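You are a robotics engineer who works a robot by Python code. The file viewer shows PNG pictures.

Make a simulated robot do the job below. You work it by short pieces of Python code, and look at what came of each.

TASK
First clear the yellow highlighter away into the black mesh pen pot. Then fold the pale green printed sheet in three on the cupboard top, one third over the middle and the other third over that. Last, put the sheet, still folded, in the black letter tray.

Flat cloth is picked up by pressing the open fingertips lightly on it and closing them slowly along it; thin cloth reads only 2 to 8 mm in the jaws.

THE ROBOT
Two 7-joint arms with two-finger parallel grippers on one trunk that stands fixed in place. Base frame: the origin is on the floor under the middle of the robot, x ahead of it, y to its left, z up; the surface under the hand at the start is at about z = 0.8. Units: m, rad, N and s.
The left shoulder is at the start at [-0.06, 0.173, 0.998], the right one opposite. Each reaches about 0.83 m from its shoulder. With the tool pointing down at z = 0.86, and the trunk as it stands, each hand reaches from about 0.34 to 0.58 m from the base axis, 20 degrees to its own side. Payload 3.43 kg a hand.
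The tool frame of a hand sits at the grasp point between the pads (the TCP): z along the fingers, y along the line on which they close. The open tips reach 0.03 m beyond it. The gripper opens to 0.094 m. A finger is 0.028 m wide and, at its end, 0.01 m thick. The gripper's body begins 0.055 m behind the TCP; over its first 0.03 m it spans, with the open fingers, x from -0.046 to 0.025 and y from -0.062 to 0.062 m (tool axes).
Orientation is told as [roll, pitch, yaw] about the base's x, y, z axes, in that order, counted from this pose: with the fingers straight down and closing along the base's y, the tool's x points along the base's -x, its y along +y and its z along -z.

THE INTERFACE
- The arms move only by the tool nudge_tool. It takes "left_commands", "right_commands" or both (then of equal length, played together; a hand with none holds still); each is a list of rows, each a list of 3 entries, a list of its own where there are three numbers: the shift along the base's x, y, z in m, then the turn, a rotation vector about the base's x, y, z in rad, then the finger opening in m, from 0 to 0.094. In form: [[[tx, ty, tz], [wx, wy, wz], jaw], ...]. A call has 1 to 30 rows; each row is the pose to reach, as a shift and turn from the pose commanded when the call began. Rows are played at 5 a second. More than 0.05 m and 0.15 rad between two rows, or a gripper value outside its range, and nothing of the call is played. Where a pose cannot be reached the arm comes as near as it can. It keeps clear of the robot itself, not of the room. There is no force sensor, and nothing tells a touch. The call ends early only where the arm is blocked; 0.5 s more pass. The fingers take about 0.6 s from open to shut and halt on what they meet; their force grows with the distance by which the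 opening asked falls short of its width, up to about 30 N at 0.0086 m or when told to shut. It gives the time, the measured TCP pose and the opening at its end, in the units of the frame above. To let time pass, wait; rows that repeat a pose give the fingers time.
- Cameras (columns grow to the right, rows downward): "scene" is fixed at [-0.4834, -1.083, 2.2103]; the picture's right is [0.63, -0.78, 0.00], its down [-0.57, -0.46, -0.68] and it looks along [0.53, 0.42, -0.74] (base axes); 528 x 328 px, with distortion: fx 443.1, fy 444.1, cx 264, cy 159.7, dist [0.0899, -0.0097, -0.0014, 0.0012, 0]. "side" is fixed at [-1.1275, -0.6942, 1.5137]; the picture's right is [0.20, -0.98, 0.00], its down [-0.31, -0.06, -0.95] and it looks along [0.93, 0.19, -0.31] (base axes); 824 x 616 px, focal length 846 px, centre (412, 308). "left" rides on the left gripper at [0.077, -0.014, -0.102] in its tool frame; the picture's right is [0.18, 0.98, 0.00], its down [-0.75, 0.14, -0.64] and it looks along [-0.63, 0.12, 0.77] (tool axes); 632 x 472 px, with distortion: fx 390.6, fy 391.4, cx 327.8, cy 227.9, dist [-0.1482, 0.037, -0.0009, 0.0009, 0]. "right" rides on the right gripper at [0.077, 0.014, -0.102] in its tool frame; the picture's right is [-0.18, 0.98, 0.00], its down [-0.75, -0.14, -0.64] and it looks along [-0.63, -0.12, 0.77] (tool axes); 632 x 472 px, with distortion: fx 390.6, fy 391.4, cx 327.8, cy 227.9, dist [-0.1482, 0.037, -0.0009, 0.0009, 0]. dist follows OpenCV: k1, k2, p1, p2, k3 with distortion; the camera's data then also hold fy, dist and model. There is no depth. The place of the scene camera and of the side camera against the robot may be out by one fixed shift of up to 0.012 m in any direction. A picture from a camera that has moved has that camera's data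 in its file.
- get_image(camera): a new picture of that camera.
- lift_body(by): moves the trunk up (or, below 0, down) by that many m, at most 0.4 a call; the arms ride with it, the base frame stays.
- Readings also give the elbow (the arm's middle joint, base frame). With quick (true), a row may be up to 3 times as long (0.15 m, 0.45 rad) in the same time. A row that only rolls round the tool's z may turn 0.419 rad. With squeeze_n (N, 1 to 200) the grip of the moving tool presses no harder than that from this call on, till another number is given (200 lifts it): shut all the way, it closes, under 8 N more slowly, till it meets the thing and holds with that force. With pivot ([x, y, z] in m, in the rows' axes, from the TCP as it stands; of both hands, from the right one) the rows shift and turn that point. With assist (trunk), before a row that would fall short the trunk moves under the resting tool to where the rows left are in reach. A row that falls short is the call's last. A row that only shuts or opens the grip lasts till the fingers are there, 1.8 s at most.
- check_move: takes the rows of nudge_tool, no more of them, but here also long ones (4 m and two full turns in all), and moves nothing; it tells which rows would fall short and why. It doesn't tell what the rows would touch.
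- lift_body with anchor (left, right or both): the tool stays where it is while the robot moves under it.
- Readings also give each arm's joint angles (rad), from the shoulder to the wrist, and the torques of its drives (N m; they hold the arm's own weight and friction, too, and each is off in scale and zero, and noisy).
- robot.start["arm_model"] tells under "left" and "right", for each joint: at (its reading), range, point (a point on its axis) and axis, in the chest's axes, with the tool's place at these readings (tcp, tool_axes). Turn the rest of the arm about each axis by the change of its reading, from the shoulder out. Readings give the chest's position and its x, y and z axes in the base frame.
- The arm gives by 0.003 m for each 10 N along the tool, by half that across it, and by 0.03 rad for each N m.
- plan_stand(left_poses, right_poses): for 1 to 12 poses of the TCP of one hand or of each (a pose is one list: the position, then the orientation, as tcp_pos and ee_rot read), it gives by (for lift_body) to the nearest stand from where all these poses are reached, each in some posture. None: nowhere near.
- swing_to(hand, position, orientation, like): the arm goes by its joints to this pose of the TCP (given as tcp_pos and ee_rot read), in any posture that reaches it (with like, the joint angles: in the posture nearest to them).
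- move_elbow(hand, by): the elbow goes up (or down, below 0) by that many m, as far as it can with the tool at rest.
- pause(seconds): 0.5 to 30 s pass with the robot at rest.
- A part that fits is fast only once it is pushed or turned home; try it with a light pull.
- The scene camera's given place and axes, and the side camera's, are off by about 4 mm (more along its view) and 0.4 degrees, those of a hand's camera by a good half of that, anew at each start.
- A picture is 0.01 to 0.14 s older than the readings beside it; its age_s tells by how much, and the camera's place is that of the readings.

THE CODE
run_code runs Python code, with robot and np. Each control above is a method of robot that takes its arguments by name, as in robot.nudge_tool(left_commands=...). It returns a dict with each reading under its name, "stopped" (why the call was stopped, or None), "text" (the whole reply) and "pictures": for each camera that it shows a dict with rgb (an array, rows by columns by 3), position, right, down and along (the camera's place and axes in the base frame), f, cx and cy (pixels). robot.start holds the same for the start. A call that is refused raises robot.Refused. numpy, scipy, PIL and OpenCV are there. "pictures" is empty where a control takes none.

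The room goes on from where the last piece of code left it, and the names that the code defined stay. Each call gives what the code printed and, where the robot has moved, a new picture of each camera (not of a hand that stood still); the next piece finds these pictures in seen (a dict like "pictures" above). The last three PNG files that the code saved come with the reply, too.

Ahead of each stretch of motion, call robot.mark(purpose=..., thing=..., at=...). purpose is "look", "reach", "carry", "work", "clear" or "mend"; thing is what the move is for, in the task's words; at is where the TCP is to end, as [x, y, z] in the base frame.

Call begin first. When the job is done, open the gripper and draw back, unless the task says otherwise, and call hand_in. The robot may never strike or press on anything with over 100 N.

Request:
begin()

```text
The code runs in /workdir/runs/start0.
time: 0.0
left_tcp_pos: [0.2963, -0.0271, 1.1082]
left_ee_rot: [-0.001, 0.0, -0.001]
left_opening: 0.0939
left_joint angles: [-0.782, 0.33, 0.023, 1.419, -0.356, 1.545, 0.813]
left_joint torques: [-4.8, -9.56, 2.77, -5.4, -0.02, 0.17, -0.12]
left_elbow: [0.0816, 0.1821, 1.2898]
right_tcp_pos: [0.2774, -0.4038, 1.1105]
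right_ee_rot: [0.0, 0.0, 0.002]
right_opening: 0.094
right_joint angles: [0.344, -0.058, 0.031, 1.424, -0.279, 1.52, -0.361]
right_joint torques: [-2.65, -7.2, 2.89, -4.93, 0.22, -0.16, 0.13]
right_elbow: [-0.0009, -0.2879, 1.2957]
trunk travel left (down, up): [-0.275, 0.06]
chest position: [-0.0896, -0.0003, 1.0028]
chest axes: [[0.9891, 0.0002, -0.1472], [-0.0002, 1.0, 0.0], [0.1472, 0.0, 0.9891]]
at 0 s; pictures: scene, right, left, side
```

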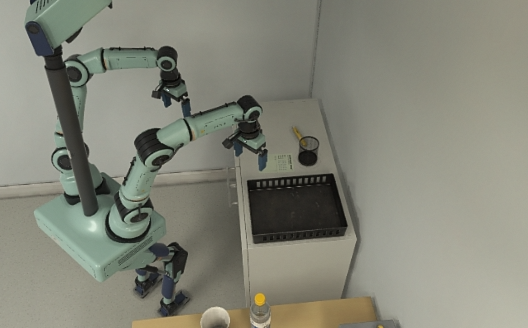

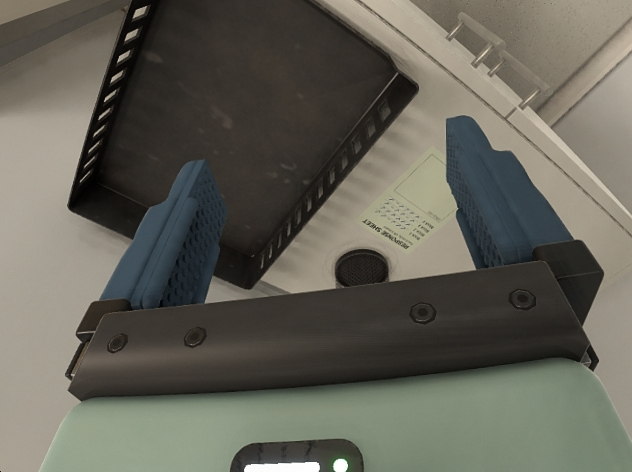

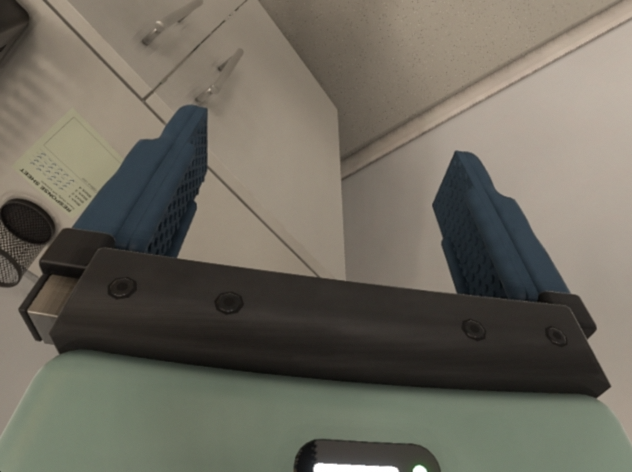

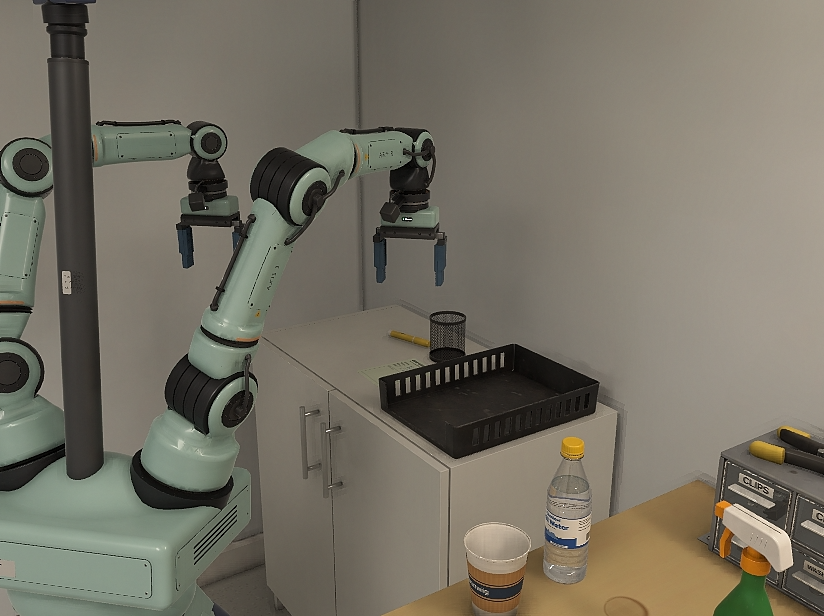

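```python
import cv2, numpy as np
from PIL import Image
S=robot.start
print(S.keys())
for k,v in S['pictures'].items():
    print(k,{a:(b if a!='rgb' else b.shape) for a,b in v.items()})
print(S['arm_model'])
def crop(p,box,s,name):
    im=Image.fromarray(p['rgb'] if isinstance(p,dict) else p).crop(box)
    im=im.resize((int(im.width*s),int(im.height*s)),Image.BICUBIC); im.save(name)
P0=S['pictures']
crop(P0['scene'],(220,90,370,260),6,'a.png')
crop(P0['side'],(330,280,630,480),4,'b.png')
crop(P0['right'],(300,100,500,300),5,'c.png')
```

```text
dict_keys(['stopped', 'text', 'time', 'left_tcp_pos', 'left_ee_rot', 'left_opening', 'left_joint angles', 'left_joint torques', 'left_elbow', 'right_tcp_pos', 'right_ee_rot', 'right_opening', 'right_joint angles', 'right_joint torques', 'right_elbow', 'trunk travel left (down, up)', 'chest position', 'chest axes', 'pictures', 'arm_model'])
scene {'position': array([-0.4834, -1.083 ,  2.2103]), 'right': array([ 0.6277, -0.7784,  0.    ]), 'down': array([-0.5743, -0.4631, -0.6751]), 'along': array([ 0.5255,  0.4238, -0.7378]), 'f': 443.1, 'cx': 264.0, 'cy': 159.7, 'fy': 444.1, 'dist': array([ 0.0899, -0.0097, -0.0014,  0.0012,  0.    ]), 'model': 'radial', 'age_s': 0.085, 'rgb': (328, 528, 3)}
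right {'position': array([ 0.2007, -0.39  ,  1.212 ]), 'right': array([0.1838, 0.983 , 0.0017]), 'down': array([ 0.7524, -0.1418,  0.6433]), 'along': array([ 0.6326, -0.1169, -0.7657]), 'f': 390.6, 'cx': 327.8, 'cy': 227.9, 'fy': 391.4, 'dist': array([-0.1482,  0.037 , -0.0009,  0.0009,  0.    ]), 'model': 'radial', 'age_s': 0.082, 'rgb': (472, 632, 3)}
left {'position': array([ 0.2198, -0.0416,  1.2102]), 'right': array([-0.1826,  0.9832, -0.0015]), 'down': array([0.7535, 0.1409, 0.6421]), 'along': array([ 0.6316,  0.116 , -0.7666]), 'f': 390.6, 'cx': 327.8, 'cy': 227.9, 'fy': 391.4, 'dist': array([-0.1482,  0.037 , -0.0009,  0.0009,  0.    ]), 'model': 'radial', 'age_s': 0.088, 'rgb': (472, 632, 3)}
side {'position': array([-1.1275, -0.6942,  1.5137]), 'right': array([ 0.1983, -0.9801,  0.    ]), 'down': array([-0.3066, -0.062 , -0.9498]), 'along': array([ 0.931 ,  0.1883, -0.3128]), 'f': 846.2, 'cx': 412.0, 'cy': 308.0, 'age_s': 0.083, 'rgb': (616, 824, 3)}
{'left': {'at': [-0.78173, 0.33074, 0.02199, 1.41965, -0.3557, 1.54444, 0.81402], 'range': [[-2.25147, 2.25147], [-1.46608, 2.05949], [-2.56563, 2.56563], [0.03491, 2.56563], [-2.86234, 2.86234], [-2.00713, 2.00713], [-3.00197, 3.00197]], 'point': [[0.03, 0.1192, -0.1485], [0.03, 0.1734, 0.0], [0.0523, 0.184, 0.0935], [0.1276, 0.1821, 0.3092], [0.1972, 0.1207, 0.3507], [0.3354, -0.0263, 0.3659], [0.3457, -0.0264, 0.2966]], 'axis': [[0.0, 0.3429, 0.9394], [0.7045, 0.6667, -0.2434], [-0.2305, -0.1095, -0.9669], [0.719, 0.6504, -0.245], [-0.6829, 0.7266, -0.0751], [0.719, 0.6867, 0.1069], [-0.1473, 0.0002, 0.9891]], 'slides': [False, False, False, False, False, False, False], 'tcp': [0.3656, -0.0264, 0.1631], 'tool_axes': [[-0.9891, -0.0003, -0.1473], [-0.0003, 1.0, -0.0002], [0.1473, -0.0002, -0.9891]]}, 'right': {'at':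 [0.34453, -0.05847, 0.03211, 1.42384, -0.2796, 1.52105, -0.36059], 'range': [[-2.25147, 2.25147], [-1.46608, 2.05949], [-2.56563, 2.56563], [0.03491, 2.56563], [-2.86234, 2.86234], [-2.00713, 2.00713], [-3.00197, 3.00197]], 'point': [[0.03, -0.1192, -0.1485], [0.03, -0.1734, 0.0], [0.0247, -0.2048, 0.0914], [0.046, -0.2888, 0.3027], [0.1278, -0.3321, 0.3446], [0.3164, -0.4033, 0.3625], [0.3267, -0.4033, 0.2933]], 'axis': [[0.0, 0.3429, -0.9394], [0.3377, 0.8842, 0.3228], [-0.055, -0.3238, 0.9445], [0.3073, 0.8946, 0.3245], [0.9318, -0.3522, 0.0886], [0.3487, 0.9358, 0.052], [0.1474, 0.0001, -0.9891]], 'slides': [False, False, False, False, False, False, False], 'tcp': [0.3466, -0.4033, 0.1598], 'tool_axes': [[-0.9891, -0.0003, -0.1474], [-0.0003, 1.0, 0.0], [0.1474, 0.0001, -0.9891]]}}
at 0 s; pictures: a.png, b.png, c.png
```

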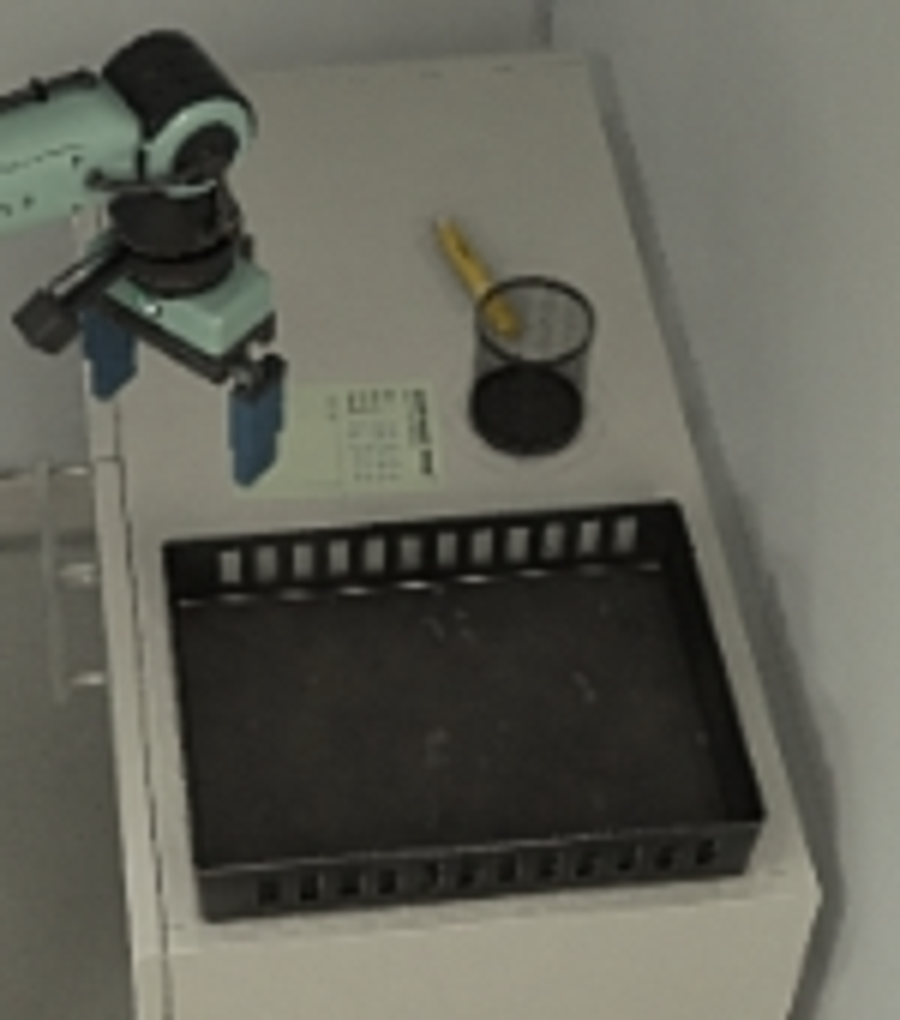

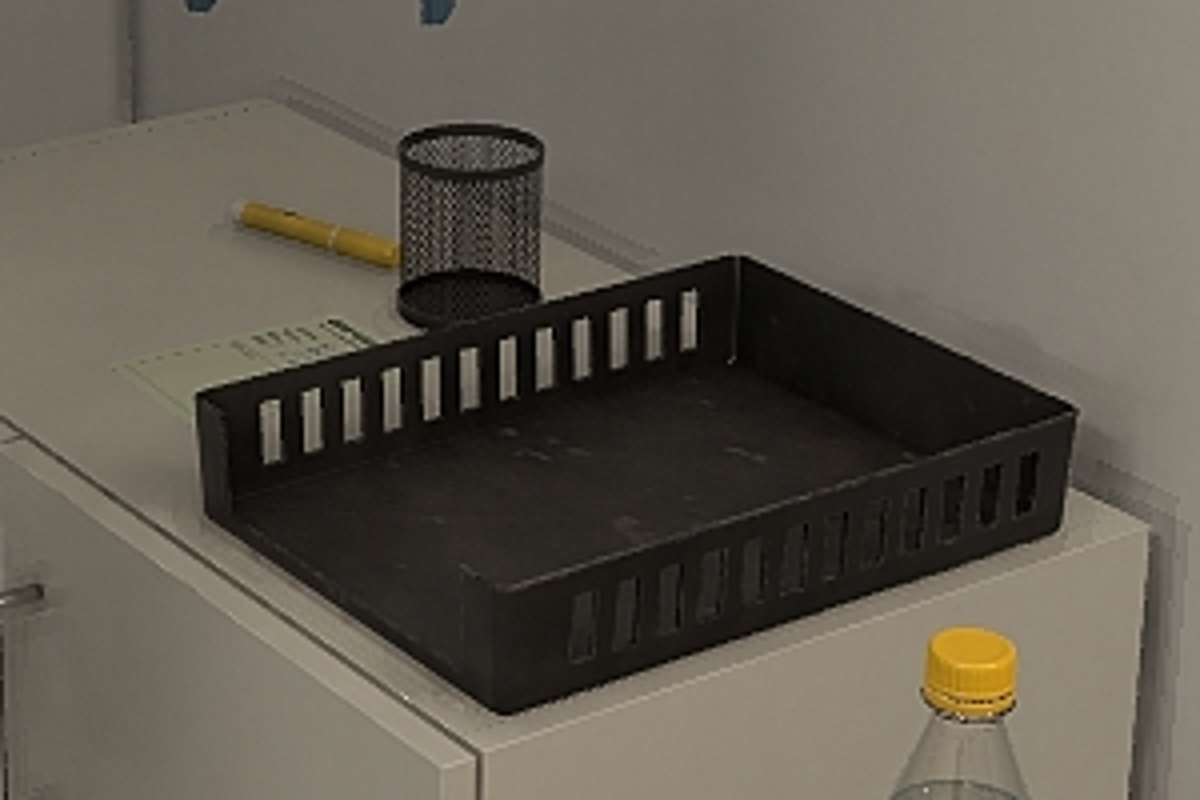

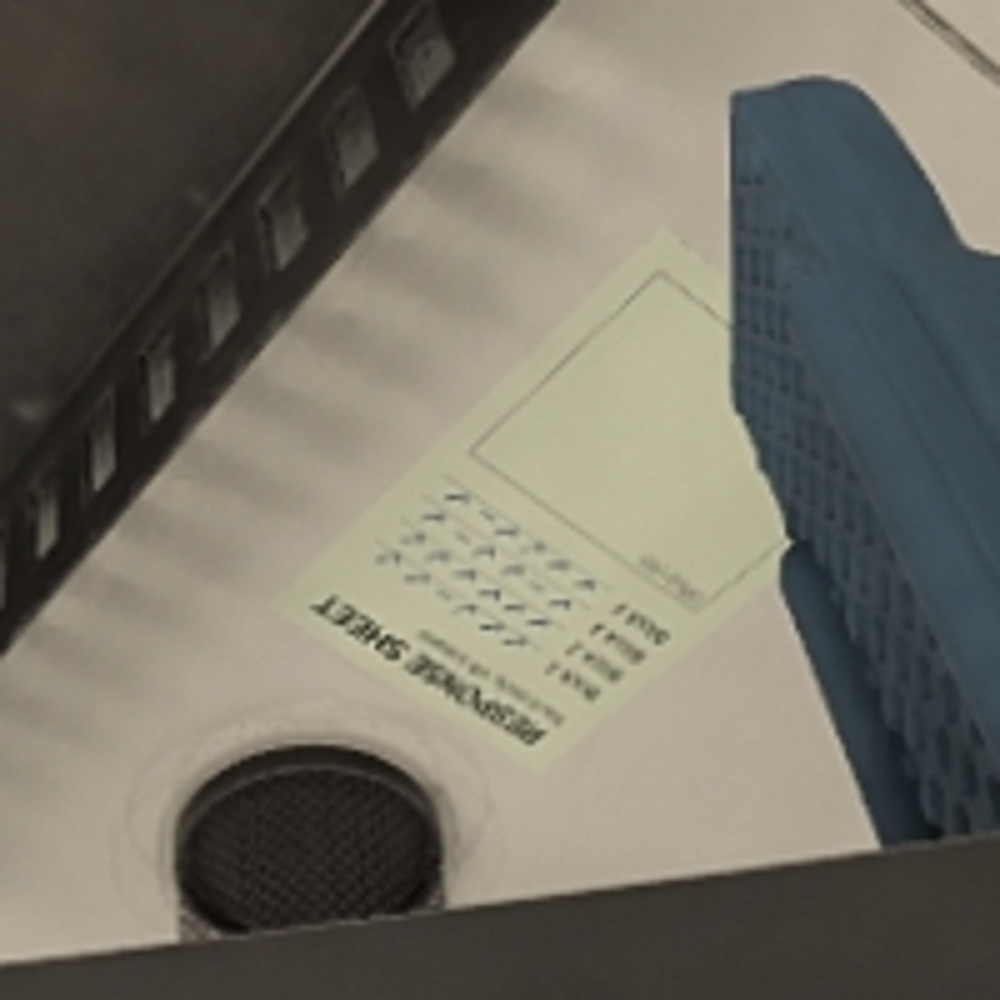

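```python
from scipy.spatial.transform import Rotation as Rot
from scipy.optimize import least_squares
np.set_printoptions(precision=4,suppress=True)
def KD(p):
    K=np.array([[p['f'],0,p['cx']],[0,p.get('fy',p['f']),p['cy']],[0,0,1.]])
    return K,np.array(p.get('dist',np.zeros(5)),float)
def RM(p):
    M=np.array([p['right'],p['down'],p['along']],float)
    U,s,Vt=np.linalg.svd(M); return U@Vt
def ray(p,uv):
    K,D=KD(p)
    n=cv2.undistortPointsIter(np.array([[uv]],float),K,D,None,None,(3,100,1e-10))[0,0]
    d=RM(p).T@np.array([n[0],n[1],1.]); return np.array(p['position'],float),d/np.linalg.norm(d)
def onz(p,uv,z):
    o,d=ray(p,uv); return o+d*(z-o[2])/d[2]
def proj(p,X):
    K,D=KD(p); X=np.atleast_2d(np.array(X,float))
    Xc=(X-p['position'])@RM(p).T
    return cv2.projectPoints(Xc,np.zeros(3),np.zeros(3),K,D)[0][:,0]
def tri(obs):
    A=np.zeros((3,3));b=np.zeros(3)
    rs=[ray(p,uv) for p,uv in obs]
    for o,d in rs:
        M=np.eye(3)-np.outer(d,d);A+=M;b+=M@o
    X=np.linalg.solve(A,b)
    return X,[round(float(np.linalg.norm(np.cross(X-o,d))),4) for o,d in rs]
def topview(p,z,xr,yr,res=0.0005):
    # image up = +x, left = +y
    xs=np.arange(xr[1],xr[0],-res); ys=np.arange(yr[1],yr[0],-res)
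    Y,X=np.meshgrid(ys,xs)
    pts=np.stack([X.ravel(),Y.ravel(),np.full(X.size,z)],1)
    K,D=KD(p);Xc=(pts-p['position'])@RM(p).T
    x=Xc[:,0]/Xc[:,2];y=Xc[:,1]/Xc[:,2];r2=x*x+y*y
    k=1+D[0]*r2+D[1]*r2*r2
    u=(x*k+2*D[2]*x*y+D[3]*(r2+2*x*x))*K[0,0]+K[0,2];v=(y*k+D[2]*(r2+2*y*y)+2*D[3]*x*y)*K[1,1]+K[1,2]
    u[Xc[:,2]<=0.005]=-10
    return cv2.remap(p['rgb'],u.reshape(X.shape).astype(np.float32),v.reshape(X.shape).astype(np.float32),cv2.INTER_CUBIC)
crop(P0['left'],(0,80,160,300),5,'a.png')
```

```text
at 0 s; pictures: a.png
```

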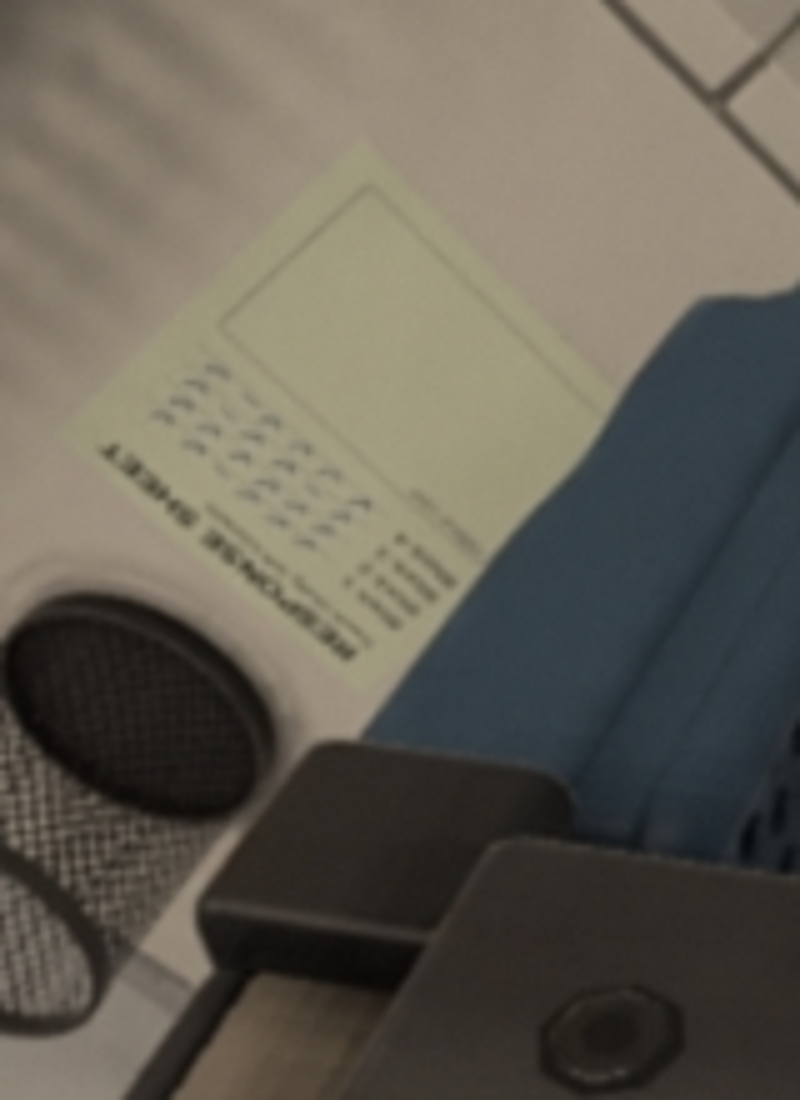

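```python
def cc(x0,y0,s): return lambda x,y:(x0+(x+.5)/s-.5,y0+(y+.5)/s-.5)
r=cc(300,100,5);l=cc(0,80,5);sc=cc(220,90,6);sd=cc(330,280,4)
R0,L0,SC,SD=P0['right'],P0['left'],P0['scene'],P0['side']
print('near-right',tri([(R0,r(664,227)),(L0,l(363,138))]))
print('far-right',tri([(R0,r(272,607)),(L0,l(60,433))]),tri([(R0,r(272,607)),(L0,l(60,433)),(SC,sc(440,487))]))
print('far-left',tri([(R0,r(540,773)),(L0,l(357,697))]),tri([(R0,r(540,773)),(L0,l(357,697)),(SC,sc(432,378))]))
print('box1',tri([(R0,r(660,271)),(L0,l(369,184))]))
print('box2',tri([(R0,r(470,453)),(L0,l(220,323))]))
print('pen end',tri([(SC,sc(440,218)),(SD,sd(236,212))]))
print('pot top',tri([(SC,sc(535,320)),(SD,sd(472,150))]))
print('pot bottom',tri([(SC,sc(527,410)),(SD,sd(470,300))]))
print('tray corners',tri([(SC,sc(165,545)),(SD,sd(198,395))]),tri([(SC,sc(680,503)),(SD,sd(738,256))]),tri([(SC,sc(765,820)),(SD,sd(1078,410))]),tri([(SC,sc(198,872)),(SD,sd(497,590))]))
print('cup corner',tri([(SC,sc(820,890)),(SD,sd(1148,525))]),tri([(SC,sc(588,52)),(SD,sd(268,100))]),tri([(SC,sc(165,955)),(SD,sd(480,752))]))
```

```text
near-right (array([ 0.4367, -0.3071,  0.7981]), [0.0022, 0.0022])
far-right (array([ 0.5346, -0.4156,  0.7981]), [0.002, 0.002]) (array([ 0.5353, -0.4134,  0.804 ]), [0.0031, 0.0062, 0.0085])
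far-left (array([ 0.6113, -0.3469,  0.7997]), [0.001, 0.001]) (array([ 0.6156, -0.3463,  0.8022]), [0.0039, 0.0059, 0.0098])
box1 (array([ 0.4488, -0.3083,  0.7976]), [0.0022, 0.0022])
box2 (array([ 0.4937, -0.3583,  0.7975]), [0.0023, 0.0023])
pen end (array([ 0.7565, -0.2542,  0.8145]), [0.0011, 0.0011])
pot top (array([ 0.6349, -0.4185,  0.9055]), [0.0, 0.0])
pot bottom (array([ 0.6348, -0.4192,  0.8157]), [0.0007, 0.0007])
tray corners (array([ 0.3423, -0.3319,  0.8723]), [0.0001, 0.0001]) (array([ 0.5846, -0.5725,  0.872 ]), [0.001, 0.001]) (array([ 0.4043, -0.7489,  0.8738]), [0.0, 0.0]) (array([ 0.1656, -0.5065,  0.8699]), [0.0013, 0.0013])
cup corner (array([ 0.4251, -0.7861,  0.8079]), [0.0009, 0.0009]) (array([ 1.0003, -0.2226,  0.8049]), [0.0015, 0.0015]) (array([ 0.1381, -0.5032,  0.8078]), [0.0001, 0.0001])
at 0 s; pictures: none, as the robot has not moved
```

```python
def grid(img,xr,yr,res,step=0.05):
    img=img.copy()
    for x in np.arange(np.ceil(xr[0]/step)*step,xr[1],step):
        v=int((xr[1]-x)/res); cv2.line(img,(0,v),(img.shape[1],v),(255,0,0),1); cv2.putText(img,'%.2f'%x,(2,v-2),0,0.4,(255,255,0),1)
    for y in np.arange(np.ceil(yr[0]/step)*step,yr[1],step):
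        u=int((yr[1]-y)/res); cv2.line(img,(u,0),(u,img.shape[0]),(255,0,0),1); cv2.putText(img,'%.2f'%y,(u+2,12),0,0.4,(255,255,0),1)
    return img
xr=(0.1,1.0);yr=(-0.85,0.1)
Image.fromarray(grid(topview(SC,0.807,xr,yr,0.001),xr,yr,0.001,0.1)).save('a.png')
xr=(0.3,0.8);yr=(-0.6,-0.1)
Image.fromarray(grid(topview(R0,0.799,xr,yr,0.0005),xr,yr,0.0005)).save('b.png')
Image.fromarray(grid(topview(SD,0.807,xr,yr,0.0005),xr,yr,0.0005)).save('c.png')
```

```text
at 0 s; pictures: a.png, b.png, c.png
```

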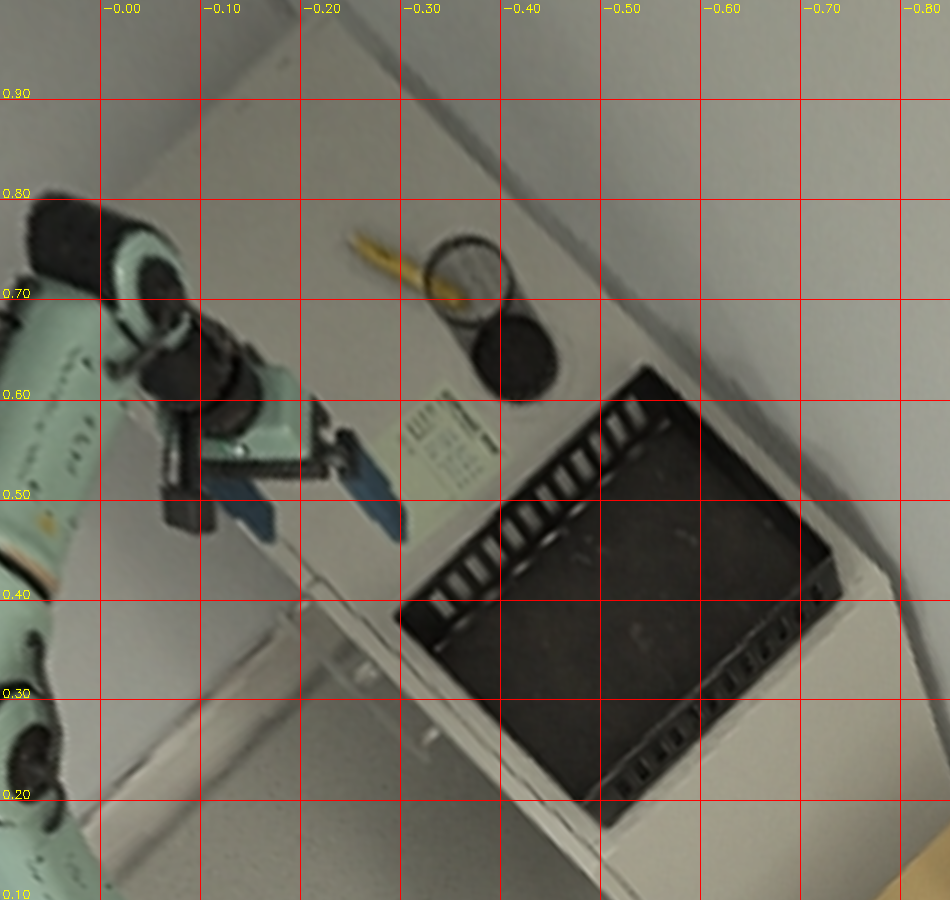

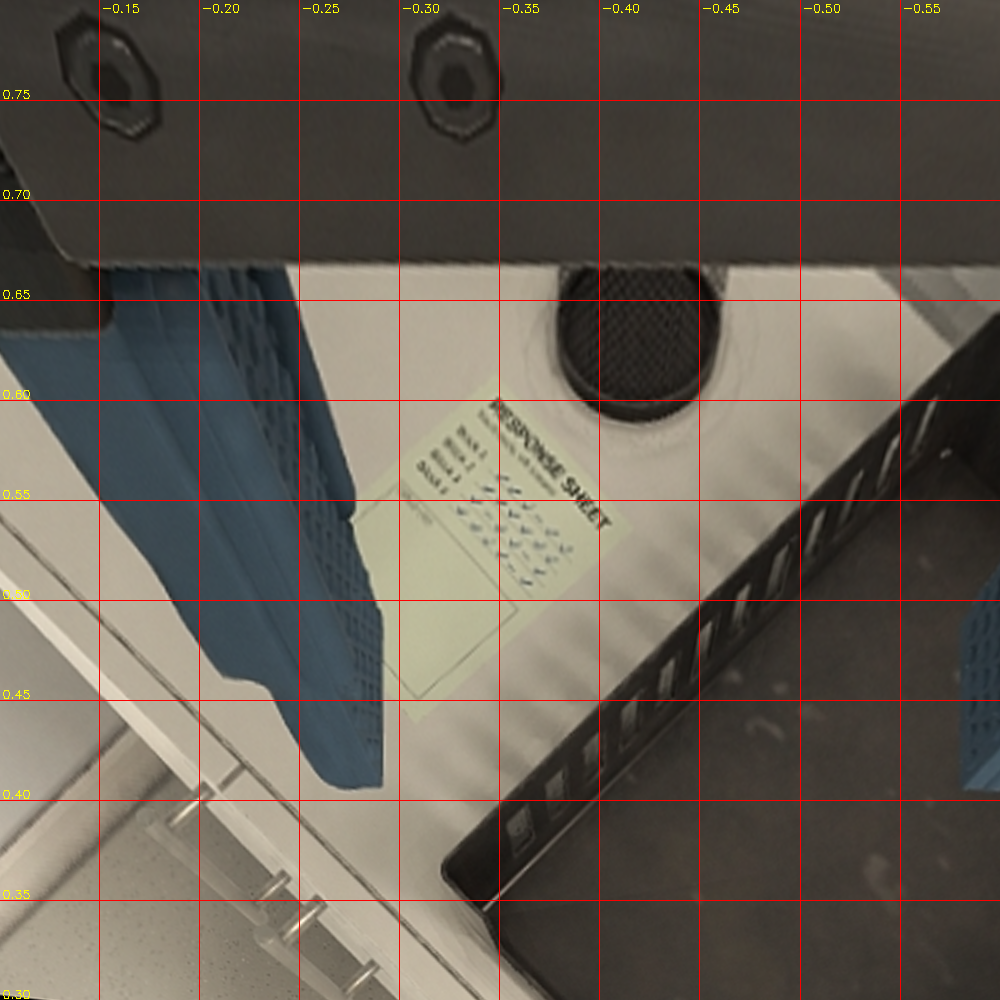

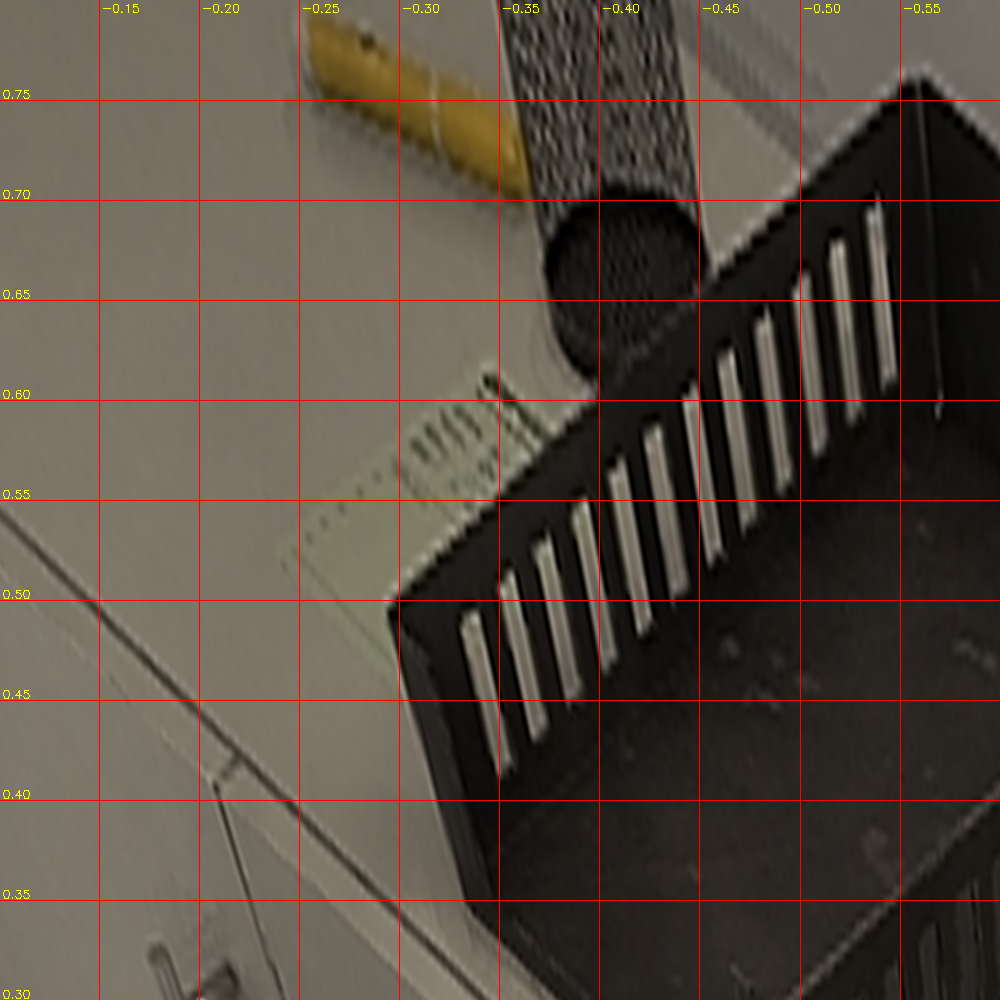

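```python
R_0=np.diag([-1.,1,-1])
def rpy2R(rpy): return Rot.from_euler('xyz',rpy).as_matrix()@R_0
def R2rpy(R): return Rot.from_matrix(R@R_0.T).as_euler('xyz')
def frame(z,y):
    z=np.array(z,float);z/=np.linalg.norm(z);y=np.array(y,float);y=y-z*(y@z);y/=np.linalg.norm(y)
    return np.stack([np.cross(y,z),y,z],1)
# pen from scene and side
for uv in [(440,218),(512,335)]: print(onz(SC,sc(*uv),0.815))
for uv in [(236,212),(333,237),(398,255)]: print(onz(SD,sd(*uv),0.815))
pd=np.array([-0.46,-0.888,0]);pn=np.array([0.888,-0.46,0])
for a in (-0.4,0,0.3,0.6):
  for sg in (1,-1):
    R=frame(np.sin(a)*pd+np.cos(a)*np.array([0,0,-1]),sg*pn)
    pose=[0.735,-0.29,0.83]+list(R2rpy(R))
    for h in ('left','right'):
        try:
            o=robot.plan_stand(**{h+'_poses':[pose]}); print(a,sg,h,o['text'])
        except Exception as e: print(a,sg,h,e)
```

```text
[ 0.7565 -0.2533  0.815 ]
[ 0.6893 -0.3682  0.815 ]
[ 0.7536 -0.2558  0.815 ]
[ 0.7225 -0.3221  0.815 ]
[ 0.7003 -0.3654  0.815 ]
-0.4 1 left by: None
-0.4 1 right by: None
-0.4 -1 left by: None
-0.4 -1 right by: None
0 1 left by: None
0 1 right by: None
0 -1 left by: None
0 -1 right by: None
0.3 1 left by: None
0.3 1 right by: None
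0.3 -1 left by: None
0.3 -1 right by: None
0.6 1 left by: None
0.6 1 right by: None
0.6 -1 left by: None
0.6 -1 right by: None
at 0 s; pictures: scene, side
```

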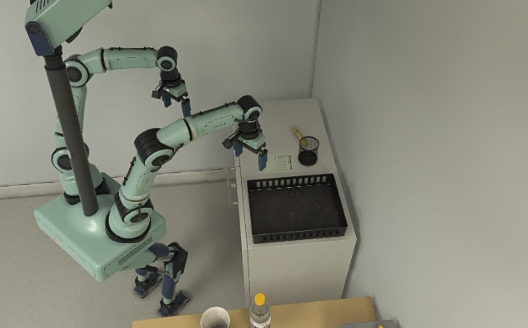

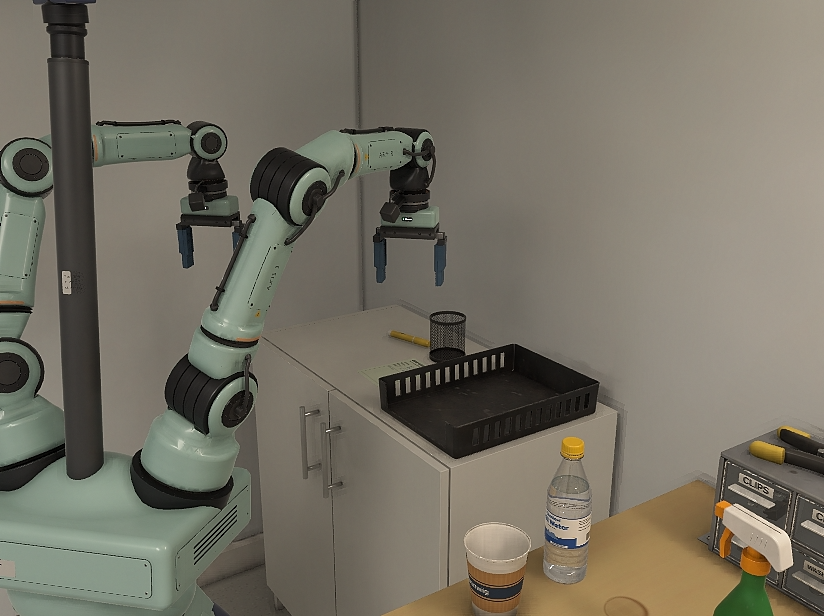

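```python
def ps(h,pos,R):
    try:
        o=robot.plan_stand(**{h+'_poses':[list(map(float,pos))+list(map(float,R2rpy(R)))]}); return o['by']
    except Exception as e: return str(e)
o=robot.plan_stand(right_poses=[[0.5,-0.3,0.83,0,0,0]]);print({k:v for k,v in o.items() if k!='pictures'})
for x in np.arange(0.52,0.76,0.02):
    print(round(x,2),ps('right',[x,-0.3,0.83],R_0),ps('left',[x,-0.3,0.83],R_0))
```

```text
{'stopped': None, 'text': 'by: 0.0', 'by': 0.0}
0.52 None None
0.54 None None
0.56 None None
0.58 None None
0.6 None None
0.62 None None
0.64 None None
0.66 None None
0.68 None None
0.7 None None
0.72 None None
0.74 None None
at 0 s; pictures: scene, side
```

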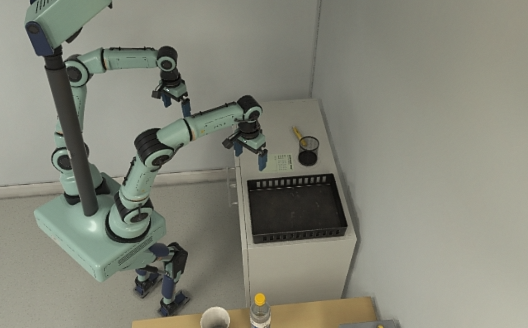

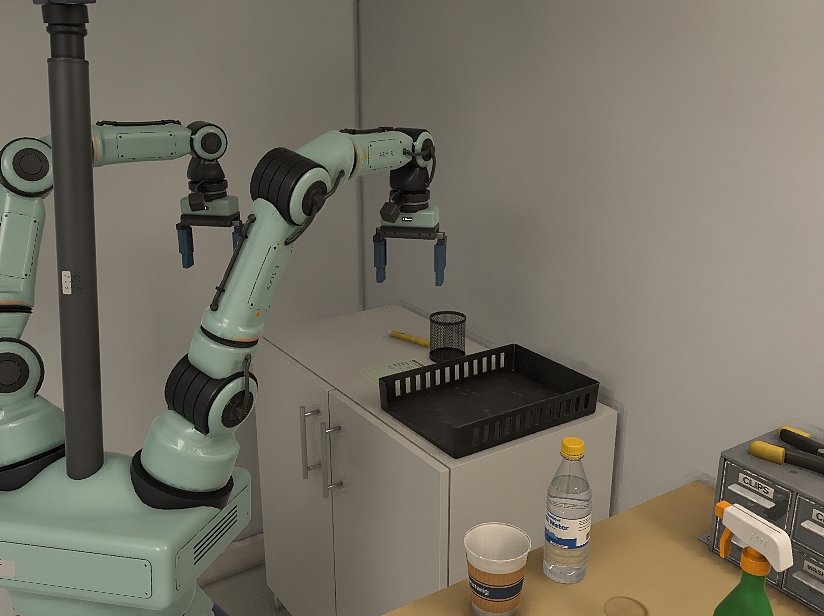

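```python
AM=S['arm_model']
def chest(o): return np.array(o['chest position']),np.array(o['chest axes']).T
CH=chest(S)
def fk(h,q,CH=None,full=False):
    CH=CH or CHnow
    m=AM[h];R=np.eye(3);t=np.zeros(3);pts=[];axs=[]
    for i in range(7):
        a=np.array(m['axis'][i]);a=a/np.linalg.norm(a);p=np.array(m['point'][i])
        pts.append(R@p+t);axs.append(R@a)
        Ri=Rot.from_rotvec(a*(q[i]-m['at'][i])).as_matrix()
        t=R@(p-Ri@p)+t;R=R@Ri
    pos=R@np.array(m['tcp'])+t;Rt=R@np.array(m['tool_axes']).T
    c,C=CH
    if full: return c+C@pos,C@Rt,[c+C@p for p in pts],[C@a for a in axs]
    return c+C@pos,C@Rt
CHnow=CH
for h in('left','right'):
    p,R,pts,axs=fk(h,S[h+'_joint angles'],full=True);print(p,R2rpy(R));print(np.array(pts))
    print(np.linalg.norm(pts[3]-pts[1]),np.linalg.norm(pts[5]-pts[3]),np.linalg.norm(p-pts[5]))
Rh=frame([1,0,0],[0,1,0])
for z in (0.3,0.4,0.5,0.6,0.7,0.8,0.9,1.0,1.1):
    lo,hi=0.5,1.1;best=None
    for i in range(7):
        m=(lo+hi)/2;b=ps('right',[m,-0.2,z],Rh)
        if b is None: hi=m
        else: lo=m;best=b
    print(z,round(lo,3),best)
```

```text
[ 0.2959 -0.0268  1.1109] [-0.0009 -0.0011 -0.0012]
[[-0.0818  0.1189  0.8515]
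 [-0.06    0.1731  0.9984]
 [-0.0242  0.1838  1.0876]
 [ 0.0819  0.182   1.2899]
 [ 0.1568  0.1206  1.3209]
 [ 0.2956 -0.0265  1.316 ]
 [ 0.2957 -0.0267  1.2459]]
0.32435247618418905 0.29971017456185556 0.2050349380017908
[ 0.277  -0.4036  1.1096] [ 0.0005 -0.0007  0.0005]
[[-0.0818 -0.1195  0.8515]
 [-0.0599 -0.1737  0.9984]
 [-0.0516 -0.2051  1.0896]
 [ 0.0006 -0.2892  1.2954]
 [ 0.0877 -0.3325  1.3247]
 [ 0.2769 -0.4037  1.3145]
 [ 0.2769 -0.4037  1.2445]]
0.32434746478846294 0.29966931719428236 0.20493601525019067
code7:25: UserWarning: Gimbal lock detected. Setting third angle to zero since it is not possible to uniquely determine all angles.
  m=(lo+hi)/2;b=ps('right',[m,-0.2,z],Rh)
0.3 0.5 None
0.4 0.57 -0.2
0.5 0.645 -0.2
0.6 0.688 -0.2
0.7 0.716 -0.2
0.8 0.72 -0.2
0.9 0.725 0.0
1.0 0.734 0.0
1.1 0.725 0.0
at 0 s; pictures: scene, side
```

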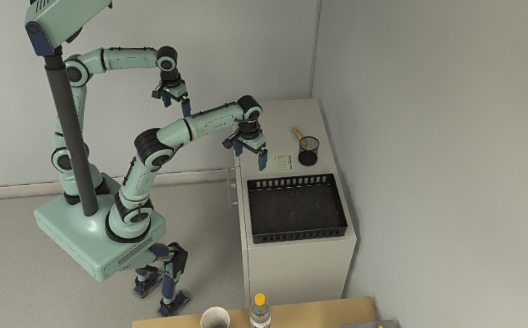

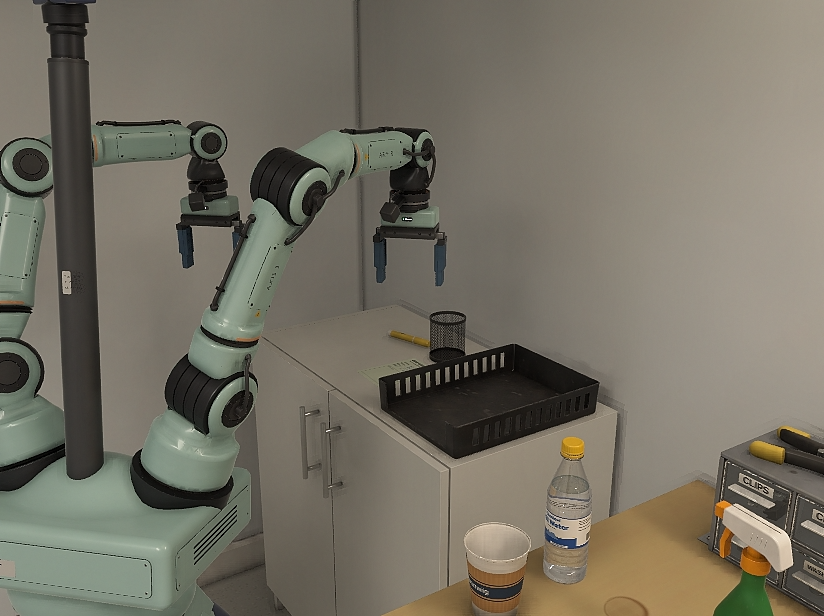

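```python
import warnings;warnings.filterwarnings('ignore')
cmd={h:[np.array(S[h+'_tcp_pos']),rpy2R(S[h+'_ee_rot']),0.094] for h in('left','right')}
def row(h,pos,R,j):
    p0,R0_,_=cmd[h]
    return [[float(x) for x in np.array(pos)-p0],[float(x) for x in Rot.from_matrix(R@R0_.T).as_rotvec()],float(j)]
def chk(h,poses):
    try:
        o=robot.check_move(**{h+'_commands':[row(h,p,R,0.05) for p,R in poses]});return o['text']
    except Exception as e: return 'EXC '+str(e)
for x in (0.54,0.56,0.58,0.60,0.63,0.66,0.70):
    print(x,chk('right',[([x,-0.2,0.83],R_0)]))
crop(P0['right'],(400,90,620,300),4,'a.png');crop(P0['side'],(360,180,460,300),8,'b.png');crop(P0['side'],(380,305,470,365),12,'c.png')
```

```text
0.54 every row is in reach
0.56 every row is in reach
0.58 right hand would fall short: row 1 (row 1: the arm is stretched; short by 0.025 m and 0.0 rad; the last pose is in reach with the trunk moved by 0.05 m; with assist the robot looks for a place from which the rows are in reach)
0.6 right hand would fall short: row 1 (row 1: the arm is stretched; short by 0.058 m and 0.0 rad; no clear posture reaches the last pose from here; it does with the tool turned by [0.0, -0.524, 0.0] rad about the base axes; with assist the robot looks for a place from which the rows are in reach)
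0.63 right hand would fall short: row 1 (row 1: the arm is stretched; short by 0.107 m and 0.0 rad; no clear posture reaches the last pose from here; with assist the robot looks for a place from which the rows are in reach)
0.66 right hand would fall short: row 1 (row 1: the arm is stretched; short by 0.15 m and 0.0 rad; no clear posture reaches the last pose from here; with assist the robot looks for a place from which the rows are in reach)
0.7 right hand would fall short: row 1 (row 1: the arm is stretched; short by 0.207 m and 0.0 rad; no clear posture reaches the last pose from here; with assist the robot looks for a place from which the rows are in reach)
at 0 s; pictures: scene, side, a.png, b.png, c.png
```

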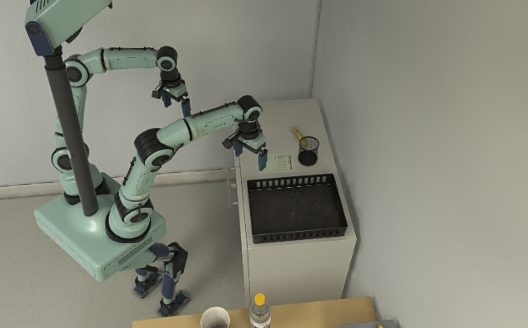

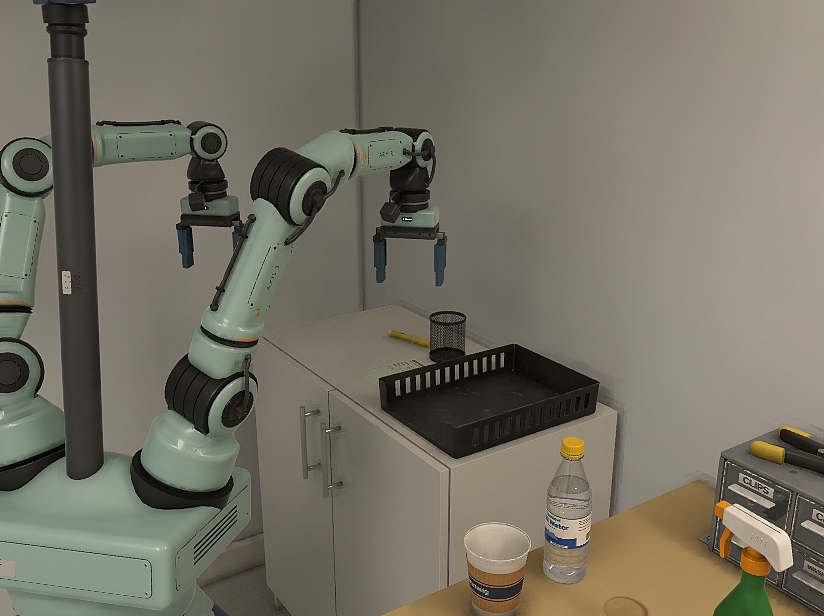

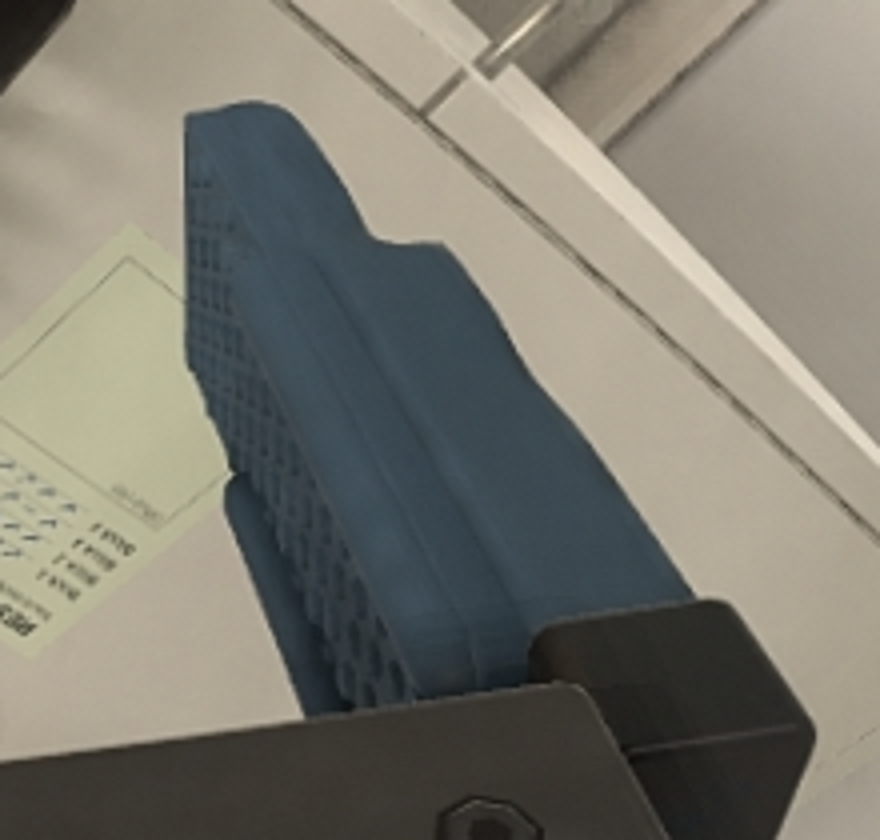

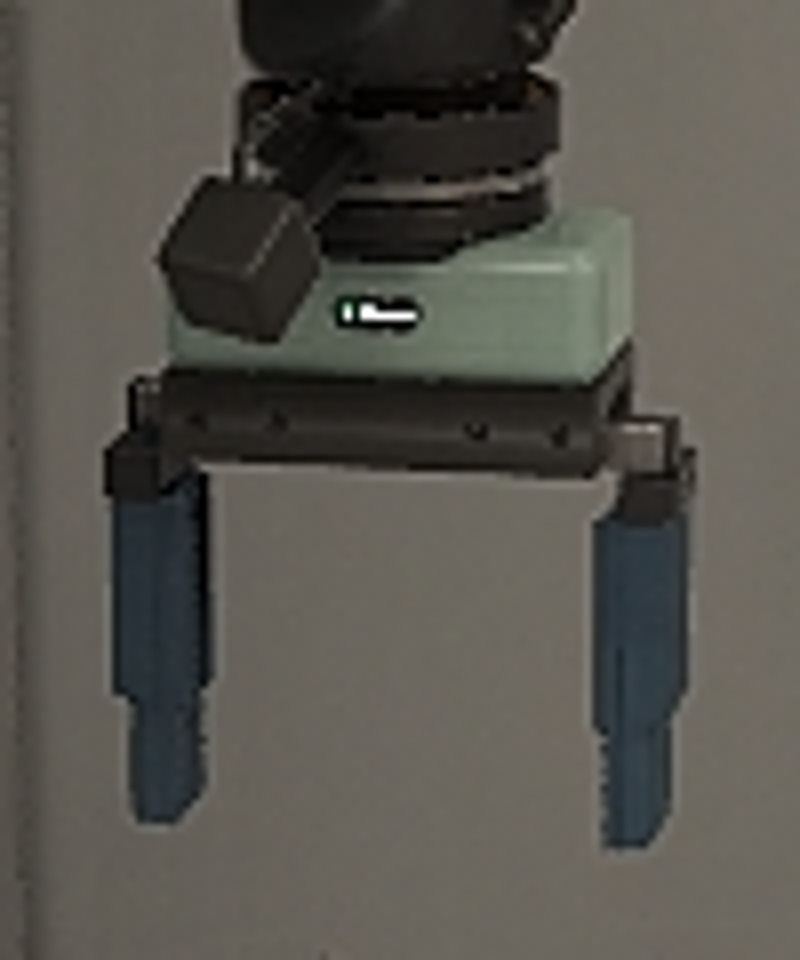

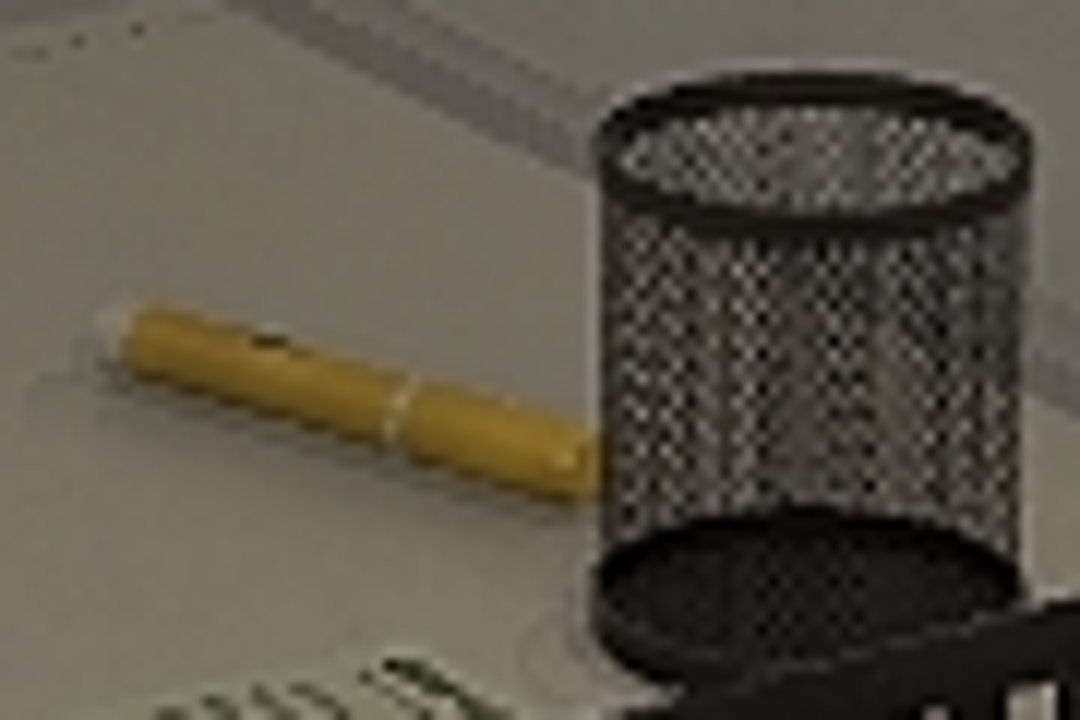

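```python
import re
def reachable(h,p,R):
    t=chk(h,[(p,R)])
    if t.startswith('every'): return 0.0
    m=re.search(r'trunk moved by (-?[\d.]+)',t)
    if m: return float(m.group(1))
    if 'another posture' in t or 'swing_to' in t: return 'post'
    return None
Rp=frame([np.cos(0.6),0,-np.sin(0.6)],[0,1,0])
for wz in (0.6,0.7,0.8,0.85,0.9,0.95,1.0,1.05,1.1,1.2,1.3):
    lo,hi=0.45,0.70;best=None
    for i in range(7):
        m=(lo+hi)/2;b=reachable('right',np.array([m,-0.174,wz])+0.205*Rp[:,2],Rp)
        if b is None: hi=m
        else: lo=m;best=b
    print('wrist z',wz,'x',round(lo,3),best)
```

```text
wrist z 0.6 x 0.544 -0.25
wrist z 0.7 x 0.559 -0.25
wrist z 0.8 x 0.559 -0.25
wrist z 0.85 x 0.561 0.05
wrist z 0.9 x 0.577 0.05
wrist z 0.95 x 0.587 0.05
wrist z 1.0 x 0.595 0.05
wrist z 1.05 x 0.596 0.05
wrist z 1.1 x 0.595 0.05
wrist z 1.2 x 0.579 0.05
wrist z 1.3 x 0.546 0.05
at 0 s; pictures: scene, side
```

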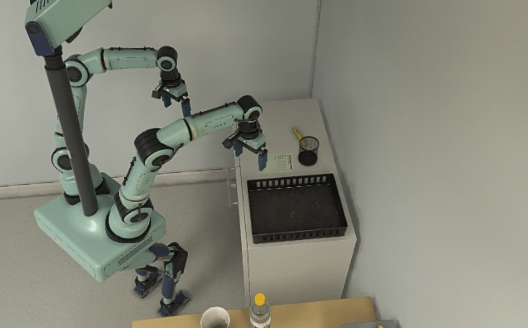

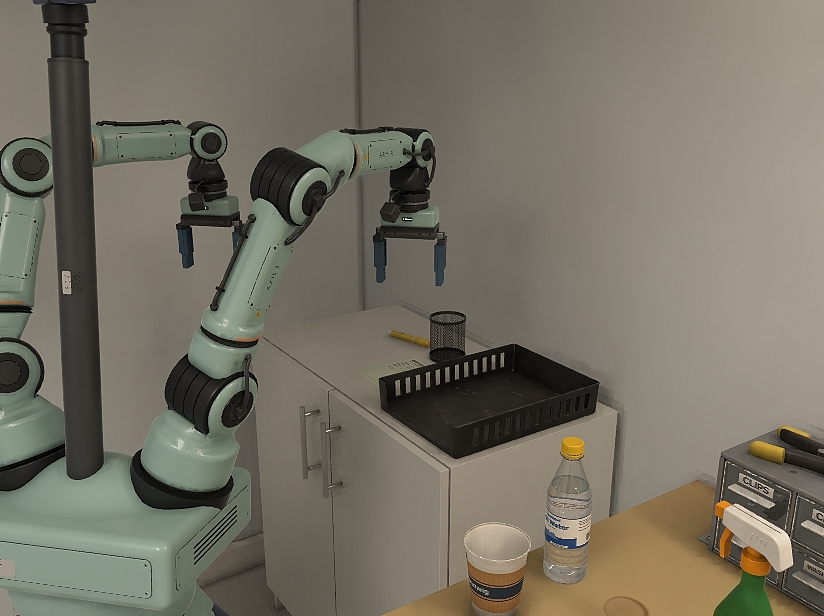

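```python
robot.mark(purpose='reach',thing='yellow highlighter',at=[0.69,-0.32,0.83])
o=robot.lift_body(by=0.06)
print(o['text'])
CHnow=chest(o)
for h in('left','right'):
    p,R,pts,axs=fk(h,o[h+'_joint angles'],full=True);print(p,R2rpy(R),pts[1])
```

```text
time: 1.4
left_tcp_pos: [0.2935, -0.0259, 1.1684]
left_ee_rot: [0.001, 0.0, -0.001]
left_opening: 0.0939
left_joint angles: [-0.731, 0.291, 0.087, 1.581, -0.314, 1.489, 0.866]
left_joint torques: [-3.75, -8.7, 2.7, -5.53, -0.14, 0.19, -0.14]
left_elbow: [0.0914, 0.1939, 1.3663]
right_tcp_pos: [0.2732, -0.4042, 1.1686]
right_ee_rot: [0.0, 0.0, 0.002]
right_opening: 0.094
right_joint angles: [0.265, -0.11, -0.084, 1.576, -0.312, 1.489, -0.365]
right_joint torques: [-3.21, -4.71, 3.65, -5.04, 0.32, -0.16, 0.09]
right_elbow: [0.0007, -0.2865, 1.3655]
trunk travel left (down, up): [-0.335, 0.0]
chest position: [-0.0518, -0.0002, 1.0622]
chest axes: [[0.9978, 0.0, -0.0657], [0.0, 1.0, 0.0001], [0.0657, -0.0001, 0.9978]]
[ 0.2933 -0.0265  1.1685] [ 0.0004 -0.0024  0.0008] [-0.0219  0.1732  1.0602]
[ 0.2733 -0.4042  1.1681] [ 0.0013 -0.0021  0.0002] [-0.0219 -0.1736  1.0602]
at 1 s; pictures: scene, right, left, side
```

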